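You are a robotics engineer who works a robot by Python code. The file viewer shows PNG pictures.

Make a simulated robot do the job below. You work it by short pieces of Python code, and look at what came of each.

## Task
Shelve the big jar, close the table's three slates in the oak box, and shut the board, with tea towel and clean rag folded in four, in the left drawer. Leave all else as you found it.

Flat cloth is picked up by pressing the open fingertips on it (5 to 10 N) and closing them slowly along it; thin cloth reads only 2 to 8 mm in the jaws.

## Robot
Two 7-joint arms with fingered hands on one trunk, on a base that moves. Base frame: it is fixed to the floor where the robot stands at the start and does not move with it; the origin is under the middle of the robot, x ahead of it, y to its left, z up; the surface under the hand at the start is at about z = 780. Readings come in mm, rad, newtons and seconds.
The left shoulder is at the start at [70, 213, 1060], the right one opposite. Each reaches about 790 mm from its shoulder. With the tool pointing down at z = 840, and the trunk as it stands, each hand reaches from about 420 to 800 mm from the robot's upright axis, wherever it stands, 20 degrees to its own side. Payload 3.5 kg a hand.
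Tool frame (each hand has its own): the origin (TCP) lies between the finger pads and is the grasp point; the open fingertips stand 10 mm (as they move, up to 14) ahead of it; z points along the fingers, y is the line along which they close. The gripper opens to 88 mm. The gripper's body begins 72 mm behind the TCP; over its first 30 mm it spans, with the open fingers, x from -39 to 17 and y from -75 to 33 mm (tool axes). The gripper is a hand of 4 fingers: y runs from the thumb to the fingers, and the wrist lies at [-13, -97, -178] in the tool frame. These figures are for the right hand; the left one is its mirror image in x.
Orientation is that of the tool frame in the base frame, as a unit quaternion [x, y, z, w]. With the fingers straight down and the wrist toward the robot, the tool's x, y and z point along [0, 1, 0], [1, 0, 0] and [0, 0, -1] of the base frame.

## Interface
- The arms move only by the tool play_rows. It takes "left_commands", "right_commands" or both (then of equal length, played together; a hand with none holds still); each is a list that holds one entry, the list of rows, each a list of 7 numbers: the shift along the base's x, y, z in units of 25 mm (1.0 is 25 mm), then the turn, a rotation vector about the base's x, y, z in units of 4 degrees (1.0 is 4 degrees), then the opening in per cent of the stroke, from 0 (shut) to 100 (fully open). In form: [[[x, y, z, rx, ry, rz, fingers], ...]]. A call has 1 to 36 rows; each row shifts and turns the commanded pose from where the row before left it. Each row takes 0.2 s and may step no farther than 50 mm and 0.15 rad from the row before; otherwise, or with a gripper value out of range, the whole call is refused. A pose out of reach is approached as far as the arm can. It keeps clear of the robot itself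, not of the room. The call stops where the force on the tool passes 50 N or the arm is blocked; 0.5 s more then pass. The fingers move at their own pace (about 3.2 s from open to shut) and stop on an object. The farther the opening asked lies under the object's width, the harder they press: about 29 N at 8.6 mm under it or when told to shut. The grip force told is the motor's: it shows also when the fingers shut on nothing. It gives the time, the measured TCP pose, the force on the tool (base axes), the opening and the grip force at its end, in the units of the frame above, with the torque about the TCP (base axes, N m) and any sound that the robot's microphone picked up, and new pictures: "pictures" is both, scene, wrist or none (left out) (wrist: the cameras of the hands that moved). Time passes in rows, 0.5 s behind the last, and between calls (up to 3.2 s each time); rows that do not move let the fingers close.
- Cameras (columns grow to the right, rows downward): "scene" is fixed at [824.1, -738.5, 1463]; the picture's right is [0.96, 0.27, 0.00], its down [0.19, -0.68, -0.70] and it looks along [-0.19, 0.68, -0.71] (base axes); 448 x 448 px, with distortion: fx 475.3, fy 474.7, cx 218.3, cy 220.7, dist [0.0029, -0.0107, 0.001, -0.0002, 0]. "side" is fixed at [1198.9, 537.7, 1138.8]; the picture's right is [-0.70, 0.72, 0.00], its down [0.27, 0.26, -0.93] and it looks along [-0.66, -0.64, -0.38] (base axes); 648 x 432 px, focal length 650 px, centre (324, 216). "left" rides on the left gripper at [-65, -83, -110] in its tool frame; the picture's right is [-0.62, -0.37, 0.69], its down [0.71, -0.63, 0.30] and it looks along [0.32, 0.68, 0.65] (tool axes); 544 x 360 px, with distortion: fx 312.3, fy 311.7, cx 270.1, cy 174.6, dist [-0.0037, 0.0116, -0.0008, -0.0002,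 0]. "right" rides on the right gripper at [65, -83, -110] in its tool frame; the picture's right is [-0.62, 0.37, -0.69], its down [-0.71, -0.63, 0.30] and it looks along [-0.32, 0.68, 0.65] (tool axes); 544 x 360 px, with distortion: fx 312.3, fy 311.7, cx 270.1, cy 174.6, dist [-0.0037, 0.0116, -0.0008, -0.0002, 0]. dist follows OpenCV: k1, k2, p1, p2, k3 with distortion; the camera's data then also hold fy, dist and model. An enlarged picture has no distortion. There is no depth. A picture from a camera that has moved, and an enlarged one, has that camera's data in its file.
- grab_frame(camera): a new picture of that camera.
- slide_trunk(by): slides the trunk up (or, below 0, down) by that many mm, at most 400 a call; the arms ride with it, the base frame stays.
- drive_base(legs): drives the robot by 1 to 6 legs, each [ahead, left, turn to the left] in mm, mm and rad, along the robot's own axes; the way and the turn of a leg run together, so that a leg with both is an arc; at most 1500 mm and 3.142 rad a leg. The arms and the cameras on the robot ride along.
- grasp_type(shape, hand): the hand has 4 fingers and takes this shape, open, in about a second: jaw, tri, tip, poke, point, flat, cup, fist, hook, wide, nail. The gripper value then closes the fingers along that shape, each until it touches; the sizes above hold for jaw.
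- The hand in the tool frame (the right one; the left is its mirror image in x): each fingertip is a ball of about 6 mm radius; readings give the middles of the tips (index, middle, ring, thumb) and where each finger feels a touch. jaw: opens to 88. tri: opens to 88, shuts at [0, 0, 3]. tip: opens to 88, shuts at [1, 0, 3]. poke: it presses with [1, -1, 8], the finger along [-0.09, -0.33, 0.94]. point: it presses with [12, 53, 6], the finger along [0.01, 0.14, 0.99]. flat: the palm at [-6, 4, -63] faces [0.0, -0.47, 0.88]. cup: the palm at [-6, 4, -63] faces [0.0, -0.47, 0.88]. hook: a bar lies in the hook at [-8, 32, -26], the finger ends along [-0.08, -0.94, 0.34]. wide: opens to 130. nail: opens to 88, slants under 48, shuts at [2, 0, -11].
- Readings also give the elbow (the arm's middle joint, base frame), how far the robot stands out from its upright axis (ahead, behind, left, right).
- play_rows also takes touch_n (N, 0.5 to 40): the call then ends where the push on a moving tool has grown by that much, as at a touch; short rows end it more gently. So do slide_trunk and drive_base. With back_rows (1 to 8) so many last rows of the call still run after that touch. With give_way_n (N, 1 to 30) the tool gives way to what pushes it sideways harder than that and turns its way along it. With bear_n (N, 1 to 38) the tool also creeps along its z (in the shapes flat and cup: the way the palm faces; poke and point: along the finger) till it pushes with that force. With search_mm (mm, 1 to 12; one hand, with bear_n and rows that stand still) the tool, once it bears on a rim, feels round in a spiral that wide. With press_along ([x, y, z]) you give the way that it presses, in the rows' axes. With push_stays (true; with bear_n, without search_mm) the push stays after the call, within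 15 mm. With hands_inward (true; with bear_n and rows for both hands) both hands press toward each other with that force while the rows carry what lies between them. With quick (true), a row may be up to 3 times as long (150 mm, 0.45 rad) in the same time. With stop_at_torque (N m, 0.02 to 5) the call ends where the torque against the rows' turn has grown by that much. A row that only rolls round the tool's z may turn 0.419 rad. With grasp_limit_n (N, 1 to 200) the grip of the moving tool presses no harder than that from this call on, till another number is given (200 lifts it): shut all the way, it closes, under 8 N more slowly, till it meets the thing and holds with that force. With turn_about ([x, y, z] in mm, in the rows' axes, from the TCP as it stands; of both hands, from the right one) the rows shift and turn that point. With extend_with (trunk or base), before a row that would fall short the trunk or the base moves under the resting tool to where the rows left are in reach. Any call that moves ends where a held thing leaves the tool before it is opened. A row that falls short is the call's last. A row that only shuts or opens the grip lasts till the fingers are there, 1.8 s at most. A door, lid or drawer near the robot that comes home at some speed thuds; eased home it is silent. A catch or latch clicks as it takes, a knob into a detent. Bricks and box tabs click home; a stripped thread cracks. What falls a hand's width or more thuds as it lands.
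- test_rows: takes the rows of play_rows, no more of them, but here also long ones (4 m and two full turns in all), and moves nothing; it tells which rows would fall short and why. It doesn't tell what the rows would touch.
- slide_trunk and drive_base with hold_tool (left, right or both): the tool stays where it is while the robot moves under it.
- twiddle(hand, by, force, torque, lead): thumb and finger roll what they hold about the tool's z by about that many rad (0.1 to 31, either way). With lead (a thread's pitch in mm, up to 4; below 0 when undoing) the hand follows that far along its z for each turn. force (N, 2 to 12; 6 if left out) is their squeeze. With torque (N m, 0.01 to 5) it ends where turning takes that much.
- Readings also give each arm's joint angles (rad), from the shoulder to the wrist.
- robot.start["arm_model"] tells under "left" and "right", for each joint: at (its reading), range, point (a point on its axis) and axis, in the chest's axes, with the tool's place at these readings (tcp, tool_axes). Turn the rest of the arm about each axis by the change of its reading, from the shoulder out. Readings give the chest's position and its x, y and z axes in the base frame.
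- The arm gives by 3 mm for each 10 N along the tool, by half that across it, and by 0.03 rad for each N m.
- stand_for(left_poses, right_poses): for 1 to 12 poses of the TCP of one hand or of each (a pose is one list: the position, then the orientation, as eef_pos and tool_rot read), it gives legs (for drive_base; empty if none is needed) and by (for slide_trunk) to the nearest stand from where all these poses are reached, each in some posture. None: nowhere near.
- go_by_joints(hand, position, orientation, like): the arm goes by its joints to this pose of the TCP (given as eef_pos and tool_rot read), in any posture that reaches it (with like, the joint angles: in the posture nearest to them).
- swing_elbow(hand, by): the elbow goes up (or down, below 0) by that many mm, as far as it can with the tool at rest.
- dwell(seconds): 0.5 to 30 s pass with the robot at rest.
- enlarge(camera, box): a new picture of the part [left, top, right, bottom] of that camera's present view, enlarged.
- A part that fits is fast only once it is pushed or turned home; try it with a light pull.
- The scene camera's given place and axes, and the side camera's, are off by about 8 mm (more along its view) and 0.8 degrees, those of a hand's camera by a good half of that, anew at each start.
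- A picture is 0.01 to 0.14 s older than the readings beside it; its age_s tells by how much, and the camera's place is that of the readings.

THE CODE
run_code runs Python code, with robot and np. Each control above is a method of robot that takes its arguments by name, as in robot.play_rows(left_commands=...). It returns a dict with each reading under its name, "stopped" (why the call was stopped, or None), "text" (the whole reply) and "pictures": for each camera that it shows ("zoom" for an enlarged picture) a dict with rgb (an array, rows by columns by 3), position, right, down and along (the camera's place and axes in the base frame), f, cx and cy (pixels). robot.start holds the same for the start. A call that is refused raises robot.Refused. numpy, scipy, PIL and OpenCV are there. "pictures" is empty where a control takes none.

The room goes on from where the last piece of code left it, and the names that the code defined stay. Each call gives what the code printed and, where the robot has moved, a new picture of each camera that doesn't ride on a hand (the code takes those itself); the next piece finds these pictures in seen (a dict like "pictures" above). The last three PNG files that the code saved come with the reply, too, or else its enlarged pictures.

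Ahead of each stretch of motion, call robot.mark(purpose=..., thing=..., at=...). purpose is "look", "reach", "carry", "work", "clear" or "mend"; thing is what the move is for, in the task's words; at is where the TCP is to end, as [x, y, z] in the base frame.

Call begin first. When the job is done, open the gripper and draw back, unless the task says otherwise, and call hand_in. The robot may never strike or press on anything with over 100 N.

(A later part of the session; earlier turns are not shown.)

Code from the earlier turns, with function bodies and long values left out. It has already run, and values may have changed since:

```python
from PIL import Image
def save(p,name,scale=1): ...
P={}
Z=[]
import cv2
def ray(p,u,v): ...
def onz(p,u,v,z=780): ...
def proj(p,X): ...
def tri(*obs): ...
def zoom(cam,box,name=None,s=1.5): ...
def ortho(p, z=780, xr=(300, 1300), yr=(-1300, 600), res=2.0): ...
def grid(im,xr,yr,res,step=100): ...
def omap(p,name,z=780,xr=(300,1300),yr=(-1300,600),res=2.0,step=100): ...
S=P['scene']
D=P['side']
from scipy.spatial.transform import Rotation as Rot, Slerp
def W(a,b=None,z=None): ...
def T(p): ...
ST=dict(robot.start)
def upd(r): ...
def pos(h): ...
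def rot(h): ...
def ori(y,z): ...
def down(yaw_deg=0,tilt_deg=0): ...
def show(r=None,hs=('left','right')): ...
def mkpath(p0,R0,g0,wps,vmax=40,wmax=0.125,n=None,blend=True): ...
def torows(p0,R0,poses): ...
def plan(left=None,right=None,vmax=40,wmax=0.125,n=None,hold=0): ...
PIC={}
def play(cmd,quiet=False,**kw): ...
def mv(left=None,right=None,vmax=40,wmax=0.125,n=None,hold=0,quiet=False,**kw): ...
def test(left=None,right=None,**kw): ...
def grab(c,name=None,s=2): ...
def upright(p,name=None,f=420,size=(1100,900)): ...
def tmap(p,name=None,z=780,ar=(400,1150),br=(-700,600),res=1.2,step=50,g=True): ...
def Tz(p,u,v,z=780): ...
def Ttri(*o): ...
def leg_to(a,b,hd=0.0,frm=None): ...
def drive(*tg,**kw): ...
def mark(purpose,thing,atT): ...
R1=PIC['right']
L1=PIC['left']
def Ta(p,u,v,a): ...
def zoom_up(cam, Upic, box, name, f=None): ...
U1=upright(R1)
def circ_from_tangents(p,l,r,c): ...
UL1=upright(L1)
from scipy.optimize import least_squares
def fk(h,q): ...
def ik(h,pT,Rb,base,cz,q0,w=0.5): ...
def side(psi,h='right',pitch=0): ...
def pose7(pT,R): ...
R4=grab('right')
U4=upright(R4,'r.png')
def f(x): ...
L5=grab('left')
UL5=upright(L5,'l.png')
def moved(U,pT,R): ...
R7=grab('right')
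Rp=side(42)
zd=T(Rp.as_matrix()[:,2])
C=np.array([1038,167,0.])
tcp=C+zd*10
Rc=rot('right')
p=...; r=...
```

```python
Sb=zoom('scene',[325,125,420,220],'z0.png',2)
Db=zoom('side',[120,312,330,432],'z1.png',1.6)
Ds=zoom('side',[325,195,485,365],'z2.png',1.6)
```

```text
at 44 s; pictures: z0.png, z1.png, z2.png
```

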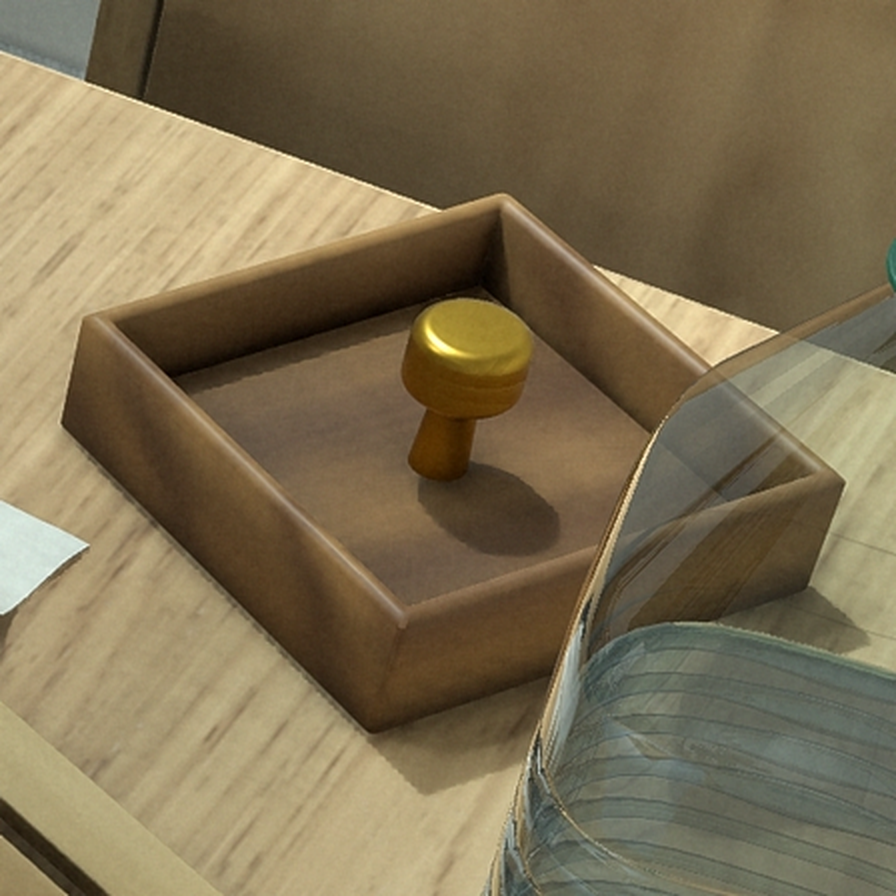

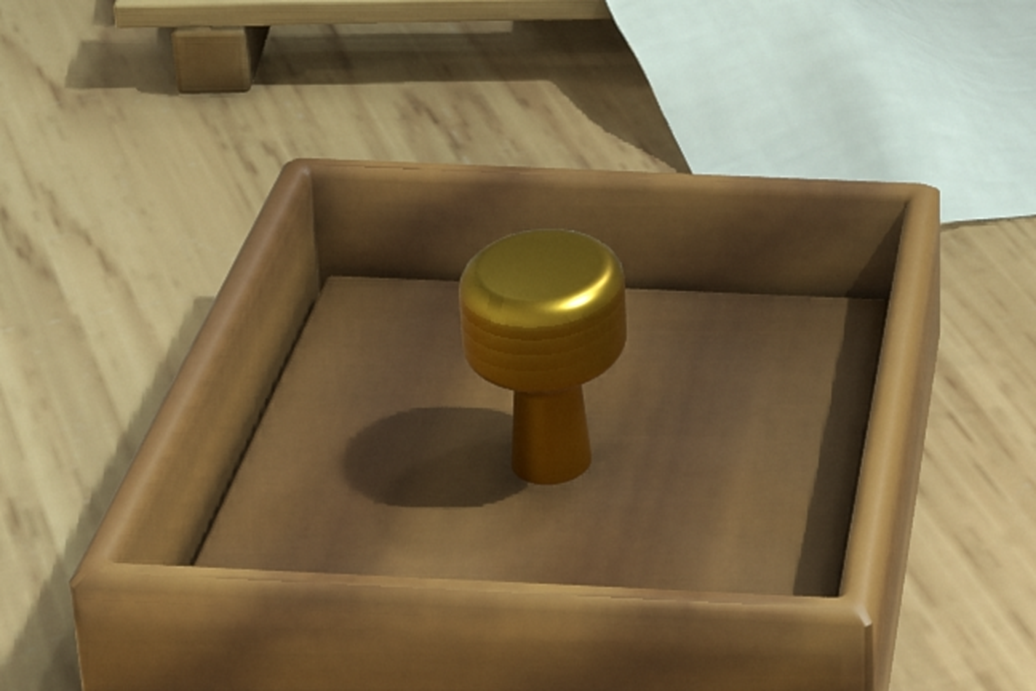

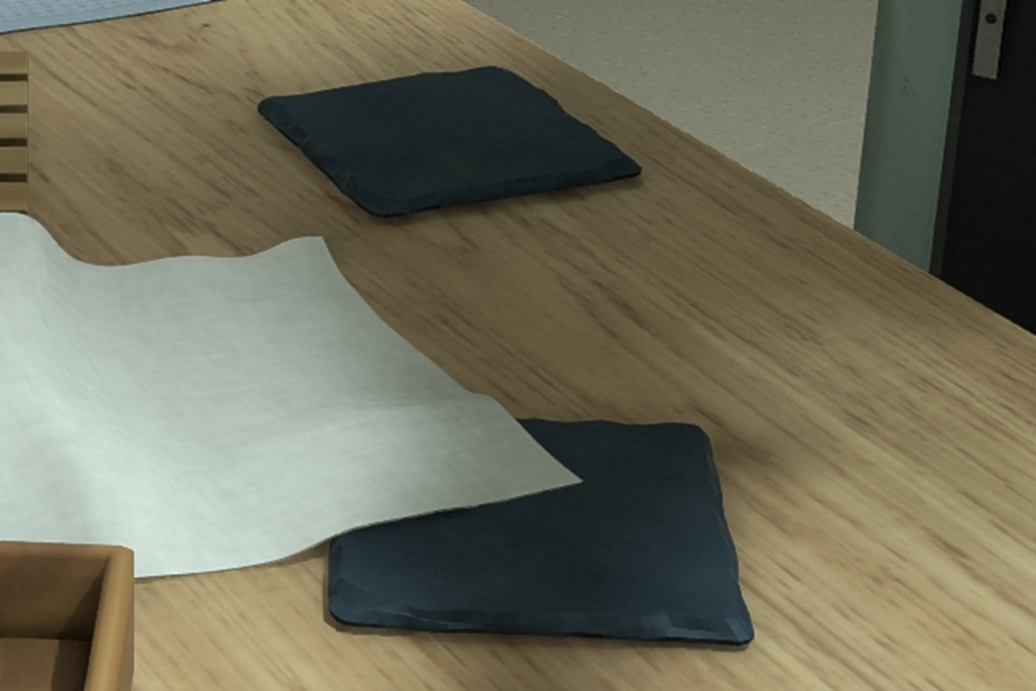

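```python
Ss=zoom('scene',[150,125,340,225],'z0.png',2.4)
Ss2=zoom('scene',[20,300,190,420],'z1.png',2.4)
Ds2=zoom('side',[100,115,270,190],'z2.png',1.6)
b=[Tz(Sb,u/2,v/2,780) for u,v in [(62,422),(372,732),(808,587)]]
print(b,np.linalg.norm(b[0]-b[1]),np.linalg.norm(b[2]-b[1]))
for z in (810,815,820):
    t=[Tz(Sb,u/2,v/2,z) for u,v in [(82,317),(403,628),(845,482),(502,193)]]; print(z,t)
```

```text
[array([745.1, 418.9, 780. ]), array([850.2, 360.4, 780. ]), array([911.8, 465.2, 780. ])] 120.2840804096702 121.56315231187448
810 [array([743.9, 420.6, 810. ]), array([849.9, 361.7, 810. ]), array([910.9, 466.8, 810. ]), array([805., 525., 810.])]
815 [array([746. , 414.3, 815. ]), array([851.2, 355.8, 815. ]), array([911.8, 460.1, 815. ]), array([806.7, 517.8, 815. ])]
820 [array([748.2, 407.9, 820. ]), array([852.6, 349.9, 820. ]), array([912.7, 453.4, 820. ]), array([808.4, 510.6, 820. ])]
at 44 s; pictures: z0.png, z1.png, z2.png
```

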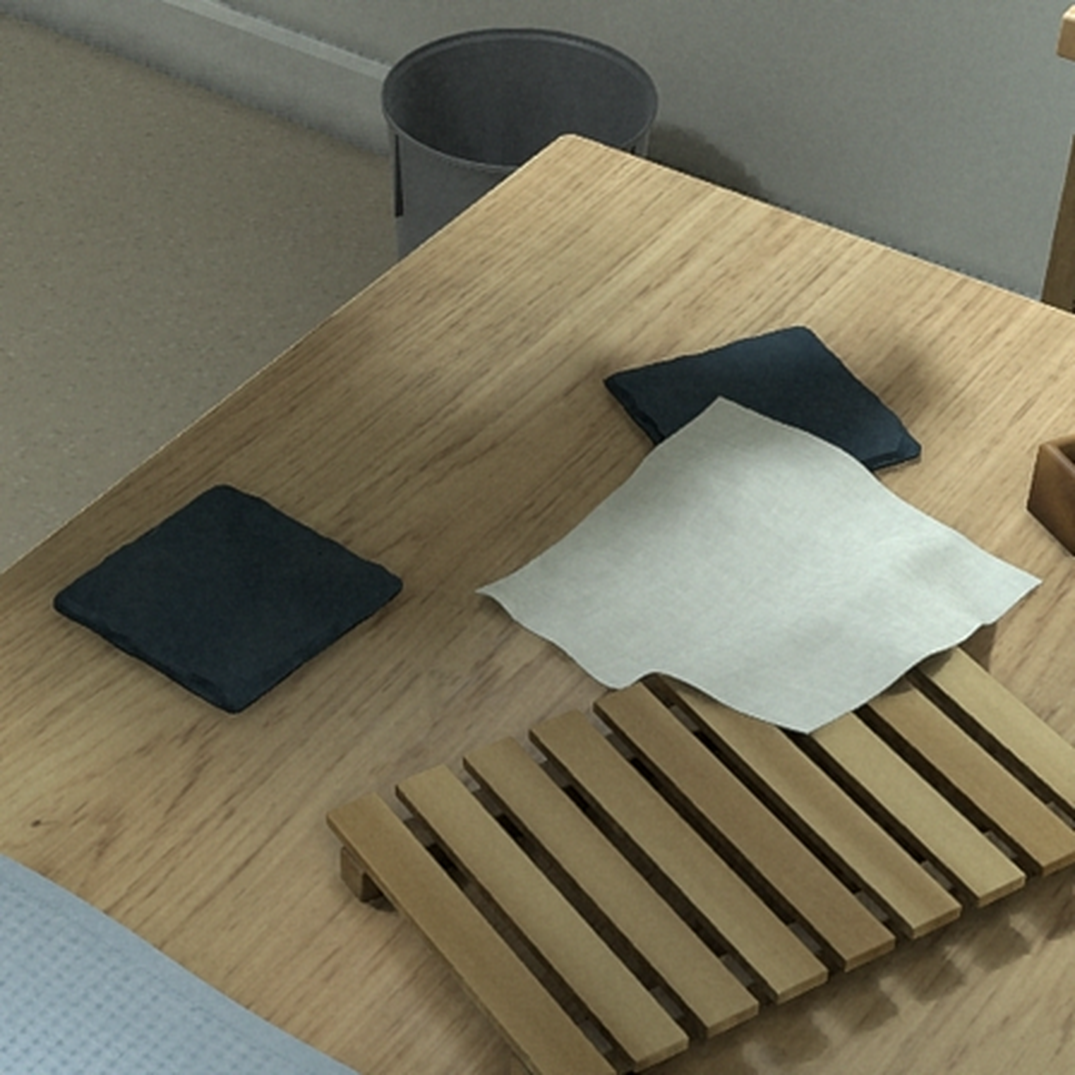

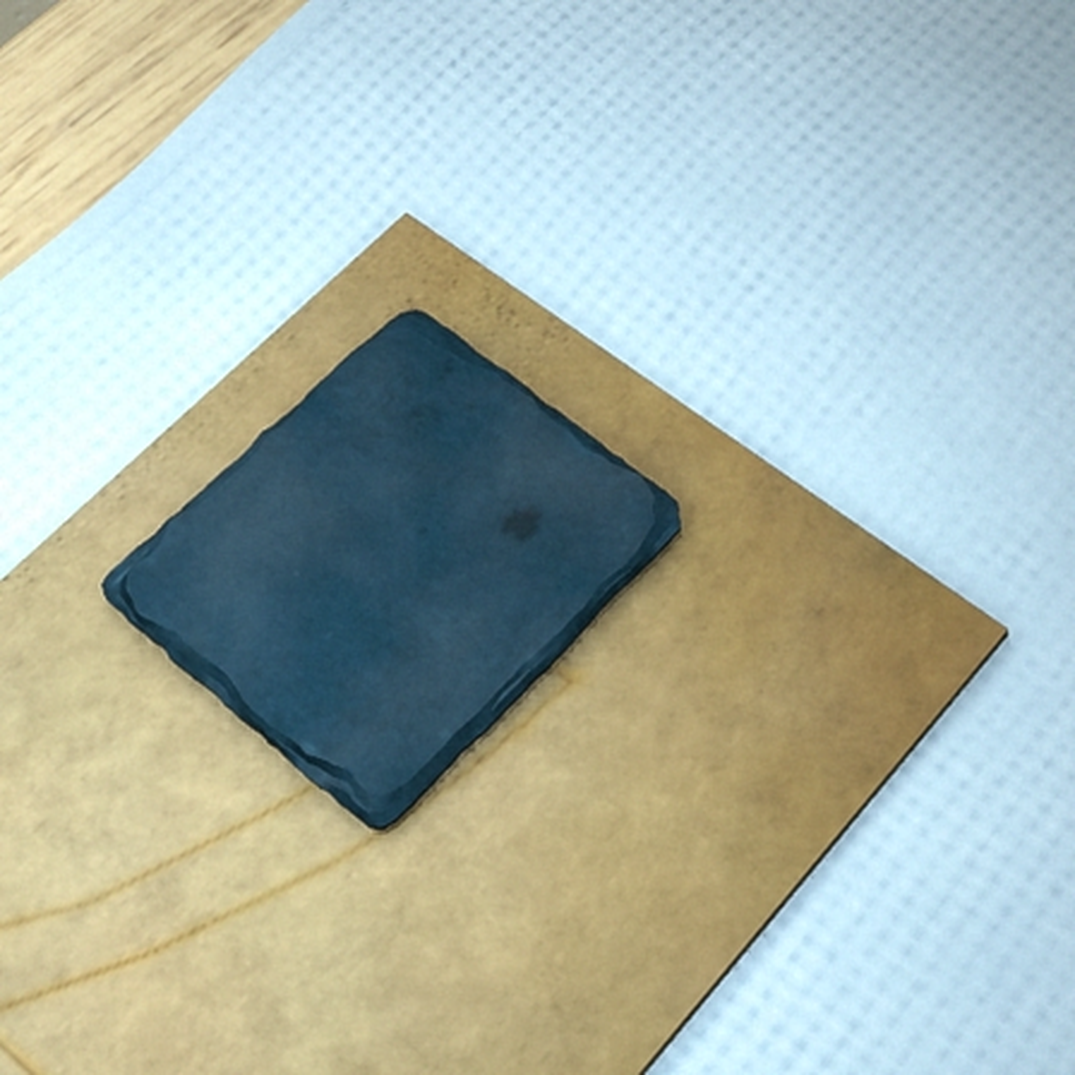

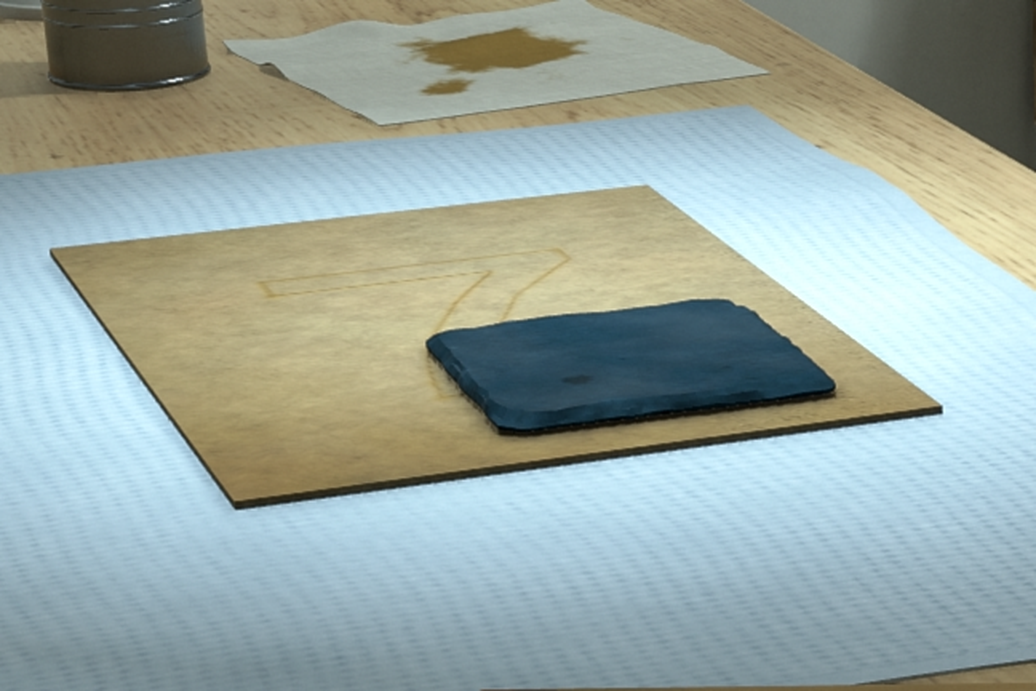

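```python
L0=P['left']; R0=P['right']
OBS=[]  # (cam, shot id, picture, point name, u, v, sigma px)
def add(cam,shot,p,s,sig,**pts):
    for k,(u,v) in pts.items(): OBS.append((cam,shot,p,k,(u+.5)/s-.5,(v+.5)/s-.5,sig))
add('scene',0,Sb,2,2.0,P1t=(82,317),P2t=(502,193),P3t=(845,482),P4t=(403,628),P1b=(62,422),knob=(473,331),ragBL=(90,546))
add('side',0,Db,1.6,2.5,P4t=(290,158),P1t=(938,187),P2t=(868,622),P3t=(72,582),knob=(543,272))
add('scene',0,Ss,2.4,1.0,ragFL=(720,397),ragFR=(475,591),ragBL=(1042,581),knot=(38,823),A_FL=(221,486),A_FR=(55,602),A_BR=(233,711),A_BL=(403,584),B_F=(604,380),B_L=(803,327),B_B=(920,452),rackFR=(327,811))
add('scene',0,Ss2,2.4,1.0,bdFL=(406,213),bdBL=(1006,630),spot=(520,523))
add('side',0,Ds,1.6,1.5,ragFL=(583,481),ragFR=(323,237),A_BR=(259,106),A_FR=(497,70),A_FL=(641,171),A_BL=(378,214),B_F=(702,430),B_L=(753,637),B_B=(332,618))
add('side',0,Ds2,1.6,1.2,bdFL=(942,408),bdBL=(236,502),bdBR=(50,249),bdFR=(648,185),spot=(576,379),twFR=(750,106))
add('side',0,Z[1],1.5,1.2,twFL=(404,625))
add('scene',0,S,2,0.8,twBL=(638,654))
add('left','L0',L0,2,1.0,ragFL=(595,167),B_L=(524,229),B_F=(632,214),A_FL=(987,149),P2t=(437,84),P1b=(555,64))
add('left','L1',UL1,1,1.3,twFL=(628,574),twBL=(720,334),knot=(615,521),A_FR=(462,547),A_BR=(531,471))
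add('left','L5',UL5,1,1.5,knob=(863,605),B_L=(693,735),B_B=(794,725))
add('right','R0',R0,2,1.0,twBL=(607,183),knot=(8,290),rackFR=(226,62))
add('right','R1',U1,1,1.3,bdFR=(598,489),twFR=(778,507))
add('right','R4',U4,1,1.3,bdBR=(519,510),bdFR=(509,737))
ZREL={'knot':(0,0.3),'twFL':(1,1),'twBL':(1,1),'twFR':(1,1),'bdFL':(4.5,0.7),'bdBL':(4.5,0.7),'bdFR':(4.5,0.7),'bdBR':(4.5,0.7),'P1b':(0,1)}
KNOWN={}   # point name -> (base xyz, sigma)
CORR={}
def fix(p,cam,corr=None,off=None):
    c=(CORR if corr is None else corr).get(cam)
    if c is None: return p
    # correction in the camera's own axes (upright re-renderings carry their raw axes)
    M=p['raw'] if 'raw' in p else np.stack([p['right'],p['down'],p['along']],1)
    dR=Rot.from_rotvec(M@c[3:]).as_matrix(); q=dict(p); q['position']=p['position']+M@c[:3]+(0 if off is None else off)
    for k in('right','down','along'): q[k]=dR@p[k]
    return q
for U,Rw in [(UL1,L1),(UL5,L5),(U1,R1),(U4,R4)]: U['raw']=np.stack([Rw['right'],Rw['down'],Rw['along']],1)
def bundle(verbose=True):
    global CORR,PTS,Z0
    names=sorted({o[3] for o in OBS}); cams=['scene','side','left','right']; shots=sorted({o[1] for o in OBS if o[1]!=0})
    X0=[]
    for n in names:
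        ob=[(o[2],o[4],o[5]) for o in OBS if o[3]==n]
        X0.append(KNOWN[n][0] if n in KNOWN else tri(*ob)[0] if len({(o[0],o[1]) for o in OBS if o[3]==n})>1 else onz(*ob[0],783))
    x0=np.concatenate([np.zeros(24),np.zeros(3*len(shots)),[780.],np.ravel(X0)])
    def unpack(x):
        return {c:x[6*i:6*i+6]*[1,1,1,.001,.001,.001] for i,c in enumerate(cams)},{s:x[24+3*i:27+3*i] for i,s in enumerate(shots)},x[24+3*len(shots)],dict(zip(names,x[25+3*len(shots):].reshape(-1,3)))
    def f(x):
        co,of,z0,X=unpack(x); r=[]; cache={}
        for cam,sh,p,n,u,v,sg in OBS:
            if id(p) not in cache: cache[id(p)]=fix(p,cam,co,of.get(sh))
            r+=list((proj(cache[id(p)],X[n])[0]-[u,v])/sg)
        for c in cams: s=1 if c in('scene','side') else 0.55; r+=list(co[c]/(np.array([6,6,10,.01,.01,.01])*s))
        for s in shots: r+=list(of[s]/2.0)
        r.append((z0-ZT[0])/ZT[1])
        for n in names:
            if n in ZREL: r.append((X[n][2]-z0-ZREL[n][0])/ZREL[n][1])
            if n in KNOWN: r+=list((X[n]-KNOWN[n][0])/KNOWN[n][1])
            r.append((X[n][2]-790)/300)
        return np.array(r)
    s=least_squares(f,x0,loss='soft_l1',f_scale=1.5,max_nfev=40); CORR,of,Z0,PTS=unpack(s.x)
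    if verbose:
        print('z0',Z0,'cost',s.cost); [print(c,CORR[c][:3].round(1),np.degrees(CORR[c][3:]).round(2)) for c in cams]; print({k:T(v).round(1).tolist() for k,v in of.items()})
        res=s.fun[:2*len(OBS)].reshape(-1,2)
        print('bad',[(o[0],o[1],o[3],r.round(1).tolist()) for o,r in zip(OBS,res) if np.linalg.norm(r)>2])
        print({n:T(X).round(1).tolist() for n,X in PTS.items()})
ZT=(780,4)
bundle()
```

```text
z0 777.563963292874 cost 39.91200815114277
scene [-1.3  0.8  4.6] [ 0.99 -0.32 -0.22]
side [-2.   2.6  0.5] [ 0.25  0.37 -0.27]
left [0.6 2.4 8.7] [-0.62 -0.05  0.03]
right [-0.6  2.5  0.1] [0.   0.28 0.2 ]
{'L0': [0.0, 0.2, -0.0], 'L1': [0.8, -0.5, -1.0], 'L5': [-1.3, 0.4, 0.1], 'R0': [1.5, 0.1, -0.7], 'R1': [-0.5, -1.9, 1.0], 'R4': [-0.6, 1.8, 2.0]}
bad [('scene', 0, 'rackFR', [1.2, -3.2]), ('right', 'R0', 'rackFR', [-0.2, 12.9])]
{'A_BL': [548.7, 251.3, 780.9], 'A_BR': [541.0, 153.9, 780.7], 'A_FL': [451.7, 258.2, 780.6], 'A_FR': [446.4, 161.7, 781.3], 'B_B': [672.9, 446.5, 780.4], 'B_F': [538.7, 411.7, 781.2], 'B_L': [587.6, 497.5, 781.1], 'P1b': [724.1, 442.6, 778.0], 'P1t': [723.7, 441.9, 810.4], 'P2t': [785.2, 549.2, 809.9], 'P3t': [893.4, 488.1, 810.4], 'P4t': [832.0, 380.1, 810.8], 'bdBL': [765.6, -157.4, 782.0], 'bdBR': [768.8, -453.3, 782.0], 'bdFL': [556.9, -159.5, 781.7], 'bdFR': [559.8, -456.7, 781.9], 'knob': [808.3, 465.8, 829.4], 'knot': [519.8, 67.6, 777.6], 'rackFR': [612.3, 120.3, 800.6], 'ragBL': [755.0, 389.7, 790.0], 'ragFL': [587.6, 426.0, 785.3], 'ragFR': [575.1, 262.6, 782.8], 'spot': [654.2, -209.0, 789.3], 'twBL': [897.8, 45.4, 778.6], 'twFL': [478.1, 44.3, 778.3], 'twFR': [484.6, -572.1, 779.1]}
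at 44 s; pictures: none, as the robot has not moved
```

```python
OBS[:]=[o for o in OBS if o[3]!='rackFR']
bundle(False); print(Z0)
def fz(cam,box):
    return fix(zoom(cam,box),cam)
def tzoom(cam,ar,br,z,name=None,res=None,step=10,g=True):
    base=PIC.get(cam) if cam in('left','right') else (S if cam=='scene' else D)
    if cam in('left','right'): base=grab(cam)
    uv=proj(fix(base,cam),[W(a,b,z) for a in ar for b in br]); h,w=base['rgb'].shape[:2]
    lo=np.clip(uv.min(0)-3,0,[w-20,h-20]); hi=np.clip(uv.max(0)+3,lo+20,[w,h])
    p=fz(cam,[int(lo[0]),int(lo[1]),int(hi[0]),int(hi[1])])
    if res is None: res=max(ar[1]-ar[0],br[1]-br[0])/950
    im=tmap(p,name,z,ar,br,res,step,g); return p
tzoom('scene',(710,910),(365,565),810.4,'o1.png',step=20)
tzoom('side',(710,910),(365,565),810.4,'o2.png',step=20)
tzoom('scene',(550,720),(-310,-140),785,'o3.png',step=20);
```

```text
776.9236638517752
at 44 s; pictures: o1.png, o2.png, o3.png
```

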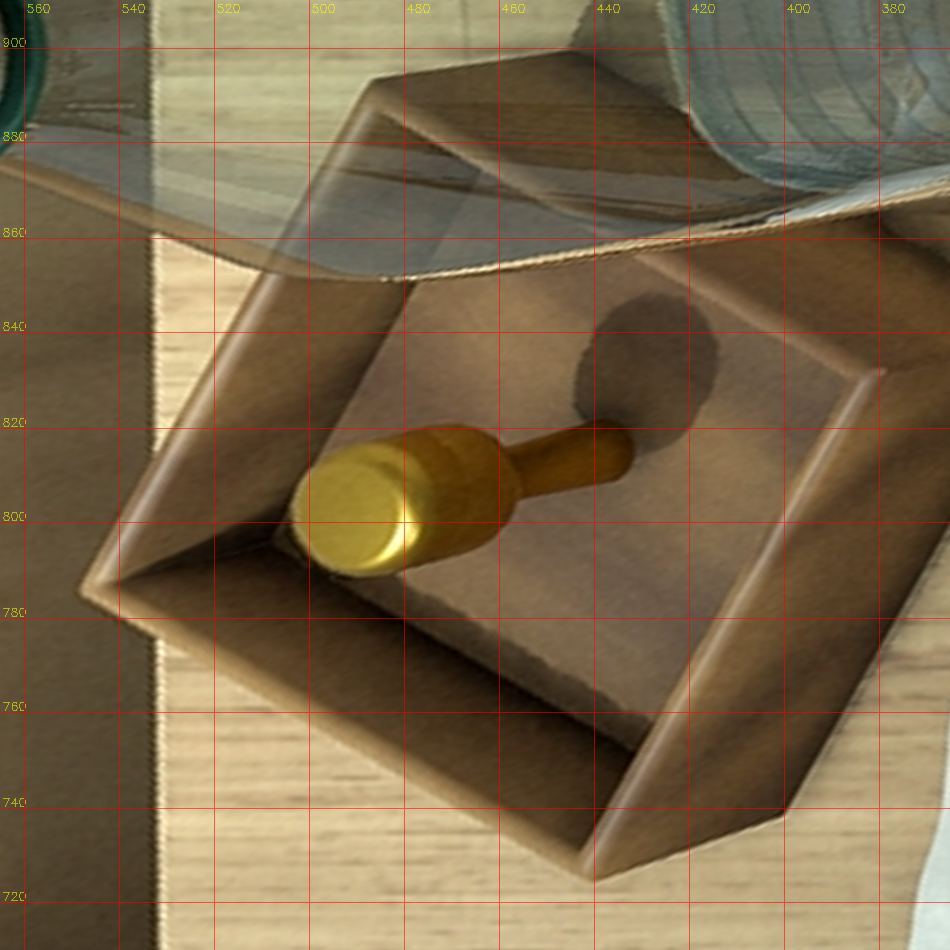

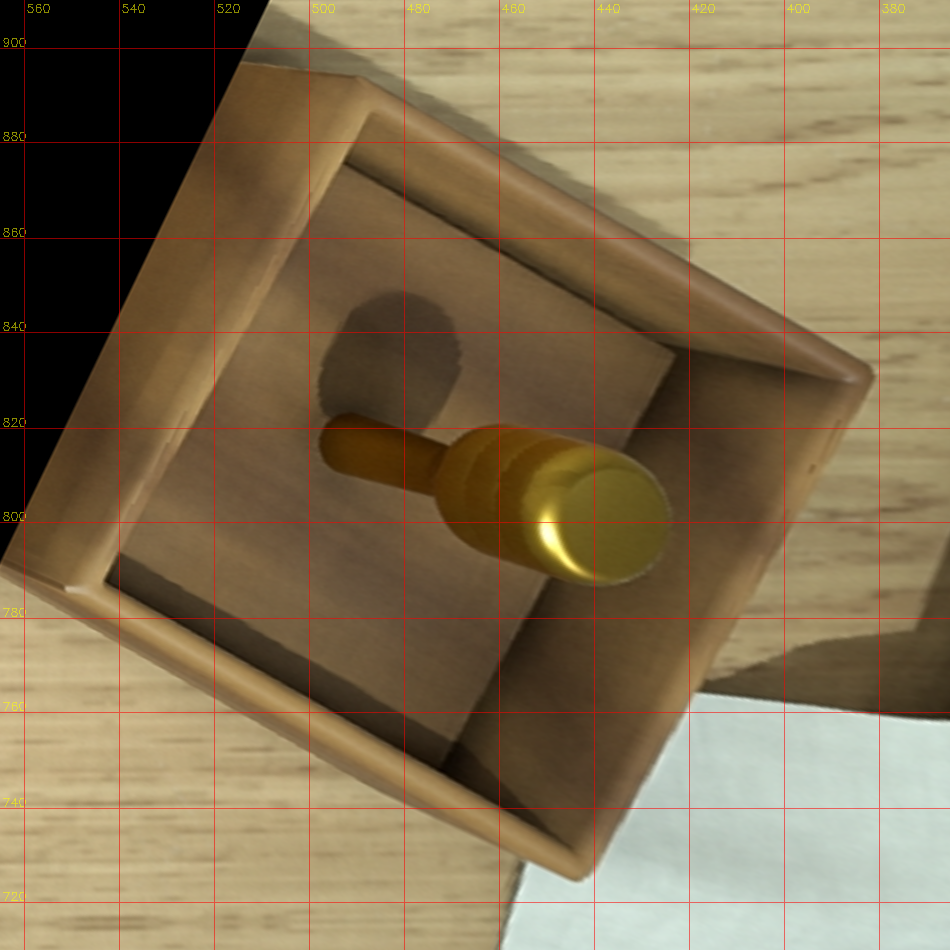

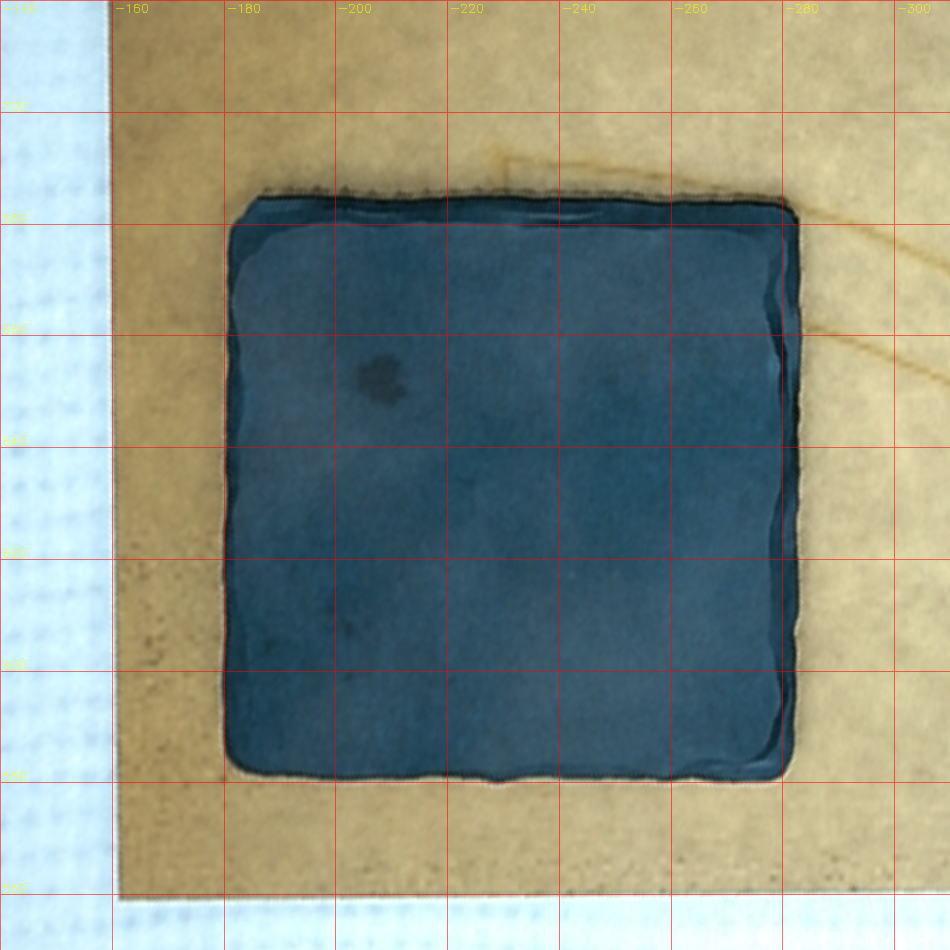

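```python
qr=np.array([2.3,0.8,0.3,2.0,0.0,0.2,-0.5]); ql=np.array(ST['left_joint angles'])
for base,cz in [((205,230,0.35),1150),((190,270,0.3),1150),((220,250,0.3),1170)]:
    print(base,cz)
    for nm,h,p,yaw in [('A','right',(497,206,783),86),('A','right',(497,206,783),-4),('C','right',(632,-231,787),0),('C','right',(632,-231,787),-90),('B','right',(606,429,783),60),('box','right',(808,465,818),60),('knob','left',(808,465,822),0)]:
        print('  ',nm,yaw,ik(h,p,down(yaw),base,cz,qr if h=='right' else ql))
print(robot.stand_for(right_poses=[pose7((497,206,783),down(86)),pose7((632,-231,787),down(0)),pose7((606,429,783),down(60)),pose7((808,465,818),down(60))],left_poses=[pose7((808,465,822),down(0))])['text'])
```

```text
(205, 230, 0.35) 1150
   A 86 (array([ 1.81,  0.76,  0.28,  2.45, -0.21,  0.51, -1.92]), 0.0, array([ 616.,  -56., 1177.]), array([503., 108., 961.]))
   A -4 (array([ 1.71, -0.38,  0.67,  2.45,  1.45,  0.56,  1.74]), 22.6, array([ 549.,  263., 1166.]), array([424., 204., 967.]))
   C 0 (array([ 2.33,  1.04, -1.08,  1.8 , -0.88,  0.26, -0.94]), 0.0, array([ 529., -164., 1228.]), array([ 535., -244.,  965.]))
   C -90 (array([ 2.28,  0.97, -0.26,  1.88,  0.86,  0.3 ,  0.99]), 0.0, array([ 557., -132., 1233.]), array([ 619., -134.,  965.]))
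   B 60 (array([ 1.87, -0.1 ,  0.59,  1.8 ,  0.23,  0.46, -0.53]), 0.0, array([ 594.,  194., 1215.]), array([568., 339., 961.]))
   box 60 (array([ 1.69, -0.13,  0.39,  0.87,  0.01, -0.28, -0.63]), 0.0, array([ 598.,  200., 1160.]), array([770., 375., 996.]))
   knob 0 (array([ 1.7 , -0.02,  0.71,  1.02,  0.43, -0.03, -0.62]), 0.0, array([ 481.,  531., 1168.]), array([ 711.,  478., 1000.]))
(190, 270, 0.3) 1150
   A 86 (array([ 1.91,  0.83,  0.18,  2.4 , -0.19,  0.34, -1.99]), 0.0, array([ 572.,  -60., 1192.]), array([503., 108., 961.]))
   A -4 (array([ 1.69, -0.38,  0.54,  2.49,  1.45,  0.7 ,  1.78]), 15.9, array([ 538.,  284., 1159.]), array([417., 204., 964.]))
   C 0 (array([ 2.34,  1.07, -0.98,  1.62, -0.77,  0.12, -0.87]), 0.0, array([ 490., -144., 1222.]), array([ 535., -244.,  965.]))
   C -90 (array([ 2.25,  1.04, -0.16,  1.71,  0.9 ,  0.26,  0.8 ]), 0.0, array([ 518., -121., 1219.]), array([ 619., -134.,  965.]))
   B 60 (array([ 1.88, -0.03,  0.55,  1.84,  0.14,  0.45, -0.65]), 0.0, array([ 585.,  195., 1218.]), array([568., 339., 961.]))
   box 60 (array([ 1.69, -0.11,  0.38,  0.86, -0.03, -0.31, -0.68]), 0.0, array([ 585.,  213., 1159.]), array([770., 375., 996.]))
   knob 0 (array([ 1.69, -0.06,  0.71,  0.98,  0.47, -0.02, -0.56]), 0.0, array([ 483.,  544., 1165.]), array([ 711.,  478., 1000.]))
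(220, 250, 0.3) 1170
   A 86 (array([ 1.72,  0.75,  0.26,  2.41, -0.29,  0.5 , -2.04]), 0.0, array([ 618.,  -54., 1176.]), array([503., 108., 961.]))
   A -4 (array([ 1.62, -0.38,  0.6 ,  2.4 ,  1.45,  0.66,  1.71]), 32.0, array([ 567.,  265., 1161.]), array([434., 204., 967.]))
   C 0 (array([ 2.25,  1.1 , -0.97,  1.72, -0.85,  0.23, -0.96]), 0.0, array([ 522., -166., 1230.]), array([ 535., -244.,  965.]))
   C -90 (array([ 2.19,  1.04, -0.15,  1.82,  0.88,  0.35,  0.92]), 0.0, array([ 553., -139., 1232.]), array([ 619., -134.,  965.]))
   B 60 (array([ 1.81, -0.12,  0.59,  1.81,  0.2 ,  0.52, -0.58]), 0.0, array([ 607.,  201., 1218.]), array([568., 339., 961.]))
   box 60 (array([ 1.68, -0.15,  0.4 ,  0.93,  0.  , -0.22, -0.66]), 0.0, array([ 609.,  206., 1176.]), array([770., 375., 996.]))
   knob 0 (array([ 1.7 ,  0.05,  0.72,  1.17,  0.44,  0.11, -0.58]), 0.0, array([ 505.,  557., 1188.]), array([ 711.,  478., 1000.]))
legs: [[150.0, -150.0, 0.0]]
by: -100.0
at 44 s; pictures: scene, side
```

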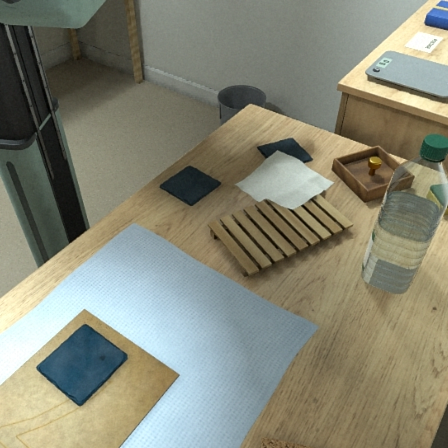

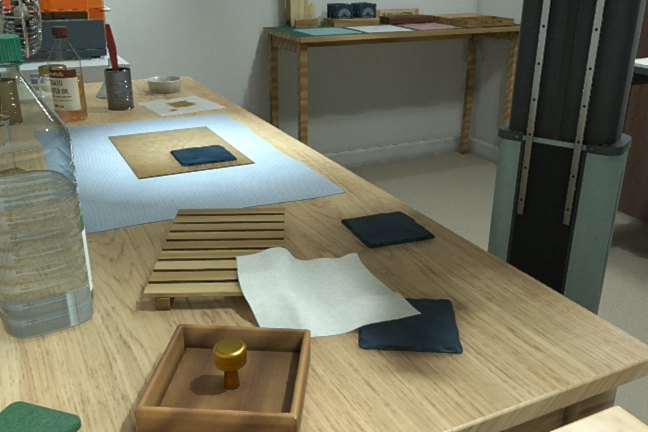

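```python
tg=[(W(790,-60,1330),None,100),(W(684,-265,1020),down(9),90)]
tg[0]=(tg[0][0],Slerp([0,1],Rot.concatenate([rot('right'),down(9)]))([0.3])[0],100)
t=test(right=tg)
if 'every row' in t['text']:
    mark('reach','slate on the board',(632,-231,790))
    r=mv(right=tg)
    if not r['stopped']:
        r=drive((190,270,0.33))
        if not r['stopped']:
            show(robot.slide_trunk(by=1160-ST['chest position'][2]))
            R9=grab('right'); U9=upright(R9,'r.png'); L9=grab('left'); UL9=upright(L9,'l.png')
```

```text
17 rows: every row is in reach
right fingertips at the last pose, as now bent (base frame): [[621.0, -493.0, 1033.0], [619.0, -507.0, 1031.0], [617.0, -520.0, 1035.0], [482.0, -471.0, 1033.0]]
right joints allow a turn about the tool's z of: [1.047, -1.047]
right T [ 683.6 -266.1 1019.9] y [0.99 0.15 0.  ] z [ 0.  0. -1.] F [ 0.2 -0.2  0.1] w 116.8 g 0.0 elb [ 323. -296. 1229.] q [ 1.79  2.22  1.5   1.82  1.06  0.05 -1.67]
t 47.5 base T [174. 153.] hd 0.492 chest z 1264.7
left T [ 532.2  628.  1141.2] y [0.95 0.32 0.  ] z [ 0.  0. -1.] F [ 0.1 -0.1  0.2] w 87.6 g 0.0 elb [ 228.  733. 1435.] q [ 2.65  0.88  0.76  2.35  1.05  0.12 -0.24]
right T [ 623.7 -226.8 1020.6] y [ 1.   -0.01 -0.  ] z [-0.  0. -1.] F [ 0.4 -0.3  0.4] w 116.6 g 0.1 elb [ 264. -198. 1230.] q [ 1.79  2.22  1.5   1.82  1.06  0.05 -1.67]
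t 49.3 base T [190. 270.] hd 0.328 chest z 1264.6
stands out [500.0, 260.0, 500.0, 660.0]
left T [ 531.4  626.2 1037.6] y [0.95 0.32 0.01] z [ 0.01  0.   -1.  ] F [0.3 0.  0.1] w 87.6 g 0.0 elb [ 228.  733. 1330.] q [ 2.65  0.88  0.76  2.35  1.05  0.12 -0.24]
right T [ 623.5 -227.9  916.4] y [ 1.   -0.01  0.  ] z [ 0.  0. -1.] F [0.  0.2 0.3] w 116.6 g 0.1 elb [ 264. -198. 1126.] q [ 1.78  2.22  1.51  1.82  1.06  0.04 -1.66]
t 51.1 base T [190. 270.] hd 0.328 chest z 1159.7
at 51 s; pictures: scene, side, r.png, l.png
```

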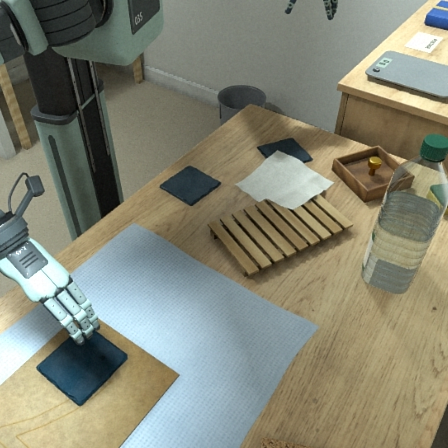

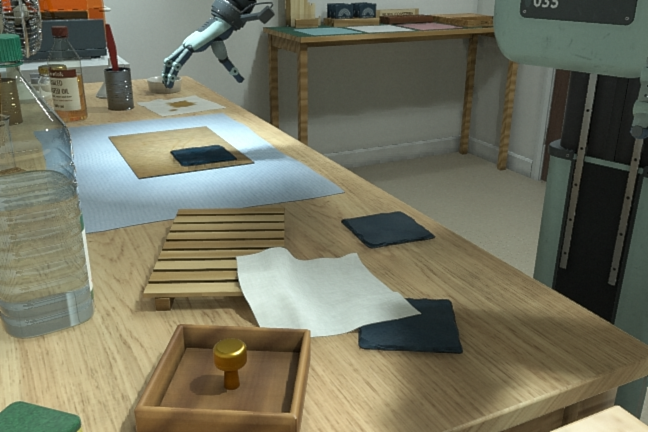

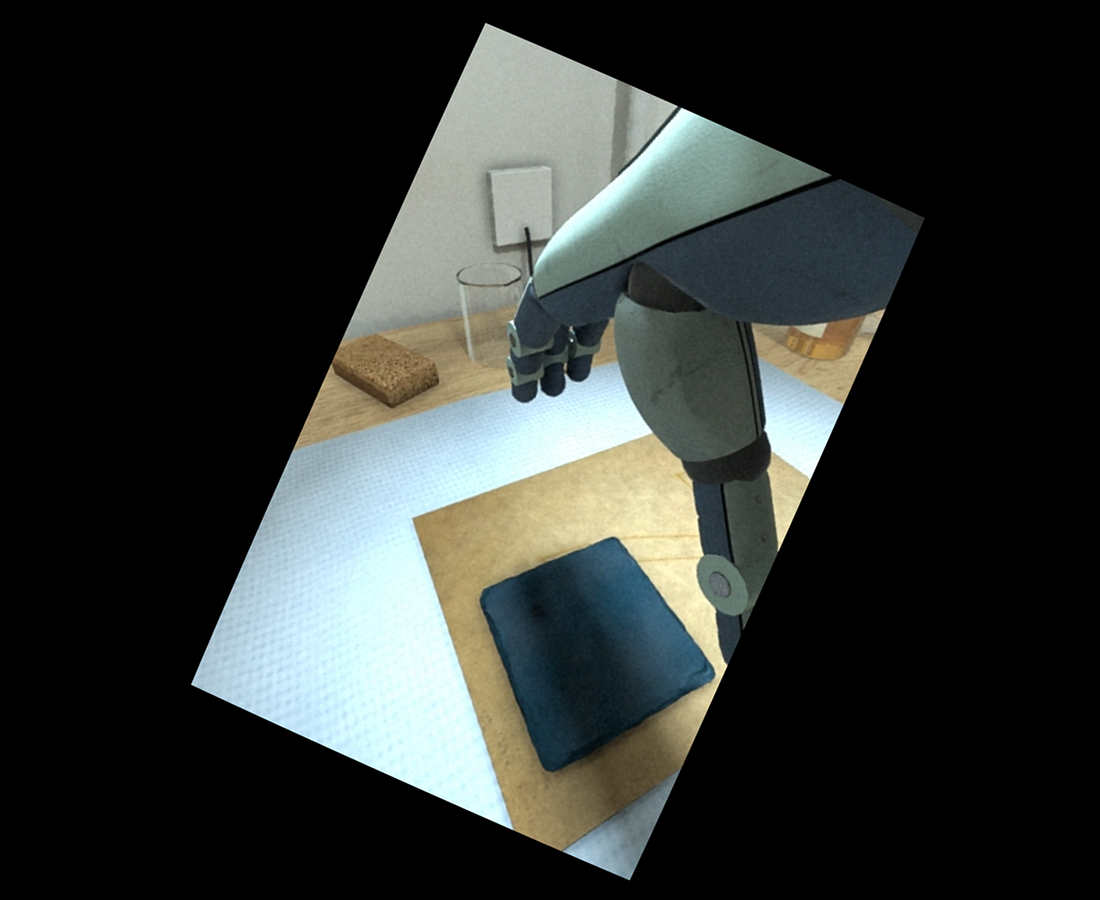

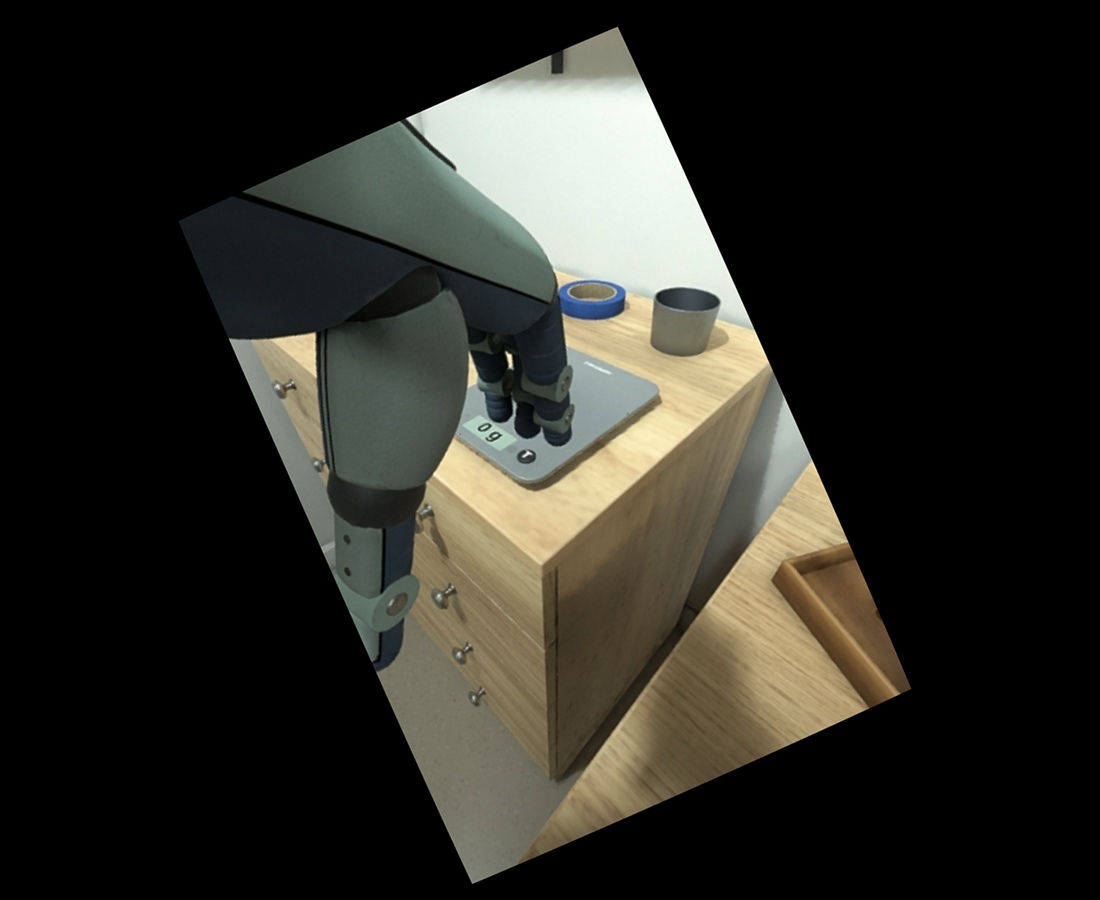

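```python
U9['raw']=np.stack([R9['right'],R9['down'],R9['along']],1); q=fix(U9,'right')
print('C from hand',[Tz(q,u,v,784) for u,v in [(481,592),(613,537),(716,678),(553,773)]],'board',Tz(q,413,518,781.5))
KN=np.array([808.5,465.8,0]); 
mark('reach','lid of the oak box',KN+[0,0,822])
L_=[(W(KN+[-20,0,900]),down(-5),65),(W(KN+[0,-2,850]),down(-5),60)]
R_=[(W(632.3,-229.5,805),down(-0.7),90)]
test(left=L_,right=R_)
mv(left=L_,right=R_)
print(ST['left_fingertips'],ST['right_fingertips'])
def tips(h):
    return [pos(h)+rot(h).apply(t) for t in ST[h+'_fingertips']]
def overlay(cam,ptsW,name,margin=25,extra=(),s=2,rad=6):
    base=grab(cam) if cam in('left','right') else (S if cam=='scene' else D)
    uv=proj(fix(base,cam),list(ptsW)+list(extra)); h,w=base['rgb'].shape[:2]
    lo=np.clip(uv.min(0)-margin,0,[w-30,h-30]); hi=np.clip(uv.max(0)+margin,lo+30,[w,h])
    raw=zoom(cam,[int(lo[0]),int(lo[1]),int(hi[0]),int(hi[1])]); p=fix(raw,cam)
    im=cv2.resize(p['rgb'],None,fx=s,fy=s,interpolation=cv2.INTER_CUBIC)
    for X in ptsW:
        u,v=(proj(p,X)[0]+.5)*s-.5; r=rad*p['f']*s/np.linalg.norm(X-p['position']); cv2.circle(im,(int(round(u)),int(round(v))),int(round(r)),(255,0,0),1,cv2.LINE_AA)
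    for X in extra:
        u,v=(proj(p,X)[0]+.5)*s-.5; cv2.drawMarker(im,(int(round(u)),int(round(v))),(0,255,0),cv2.MARKER_CROSS,12,1)
    Image.fromarray(im).save(name); return raw
Ov1=overlay('side',tips('left'),'z0.png',extra=[PTS['knob']],s=1.6)
Ov2=overlay('scene',tips('right'),'z1.png')
Ov3=overlay('side',tips('right'),'z2.png',s=1.6)
```

```text
C from hand [array([ 686.3, -187. ,  784. ]), array([ 685.8, -285.5,  784. ]), array([ 581.2, -284.5,  784. ]), array([ 582.8, -186.6,  784. ])] board [ 768.7 -161.4  781.5]
11 rows: every row is in reach
left fingertips at the last pose, as now bent (base frame): [[960.0, 133.0, 847.0], [967.0, 146.0, 846.0], [973.0, 158.0, 849.0], [873.0, 180.0, 849.0]]
right fingertips at the last pose, as now bent (base frame): [[578.0, -451.0, 811.0], [573.0, -464.0, 810.0], [569.0, -478.0, 813.0], [455.0, -410.0, 811.0]]
left joints allow a turn about the tool's z of: [0.873, -0.698] | right joints allow a turn about the tool's z of: [2.967, -1.222]
left T [807.7 464.8 849.5] y [ 1.   -0.09  0.  ] z [ 0.  0. -1.] F [0.2 0.2 0. ] w 52.2 g 0.0 elb [ 476.  560. 1184.] q [ 1.72 -0.03  0.79  1.01  0.47 -0.04 -0.7 ]
right T [ 633.8 -229.3  804.5] y [ 1.   -0.01  0.  ] z [ 0.  0. -1.] F [-0.   0.1  0.3] w 116.6 g 0.1 elb [ 278. -195. 1094.] q [ 1.92  2.19  1.03  1.68  0.7   0.1  -1.82]
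t 54.5 base T [190. 270.] hd 0.328 chest z 1160.0
[[-4.8, 31.9, 2.3], [8.5, 32.0, 3.0], [23.8, 32.4, -0.1], [0.7, -31.2, 3.4]] [[4.9, 64.1, -8.0], [-9.2, 63.6, -6.1], [-22.9, 65.2, -8.3], [0.2, -65.4, -6.5]]
at 55 s; pictures: scene, side, z0.png, z1.png, z2.png
```

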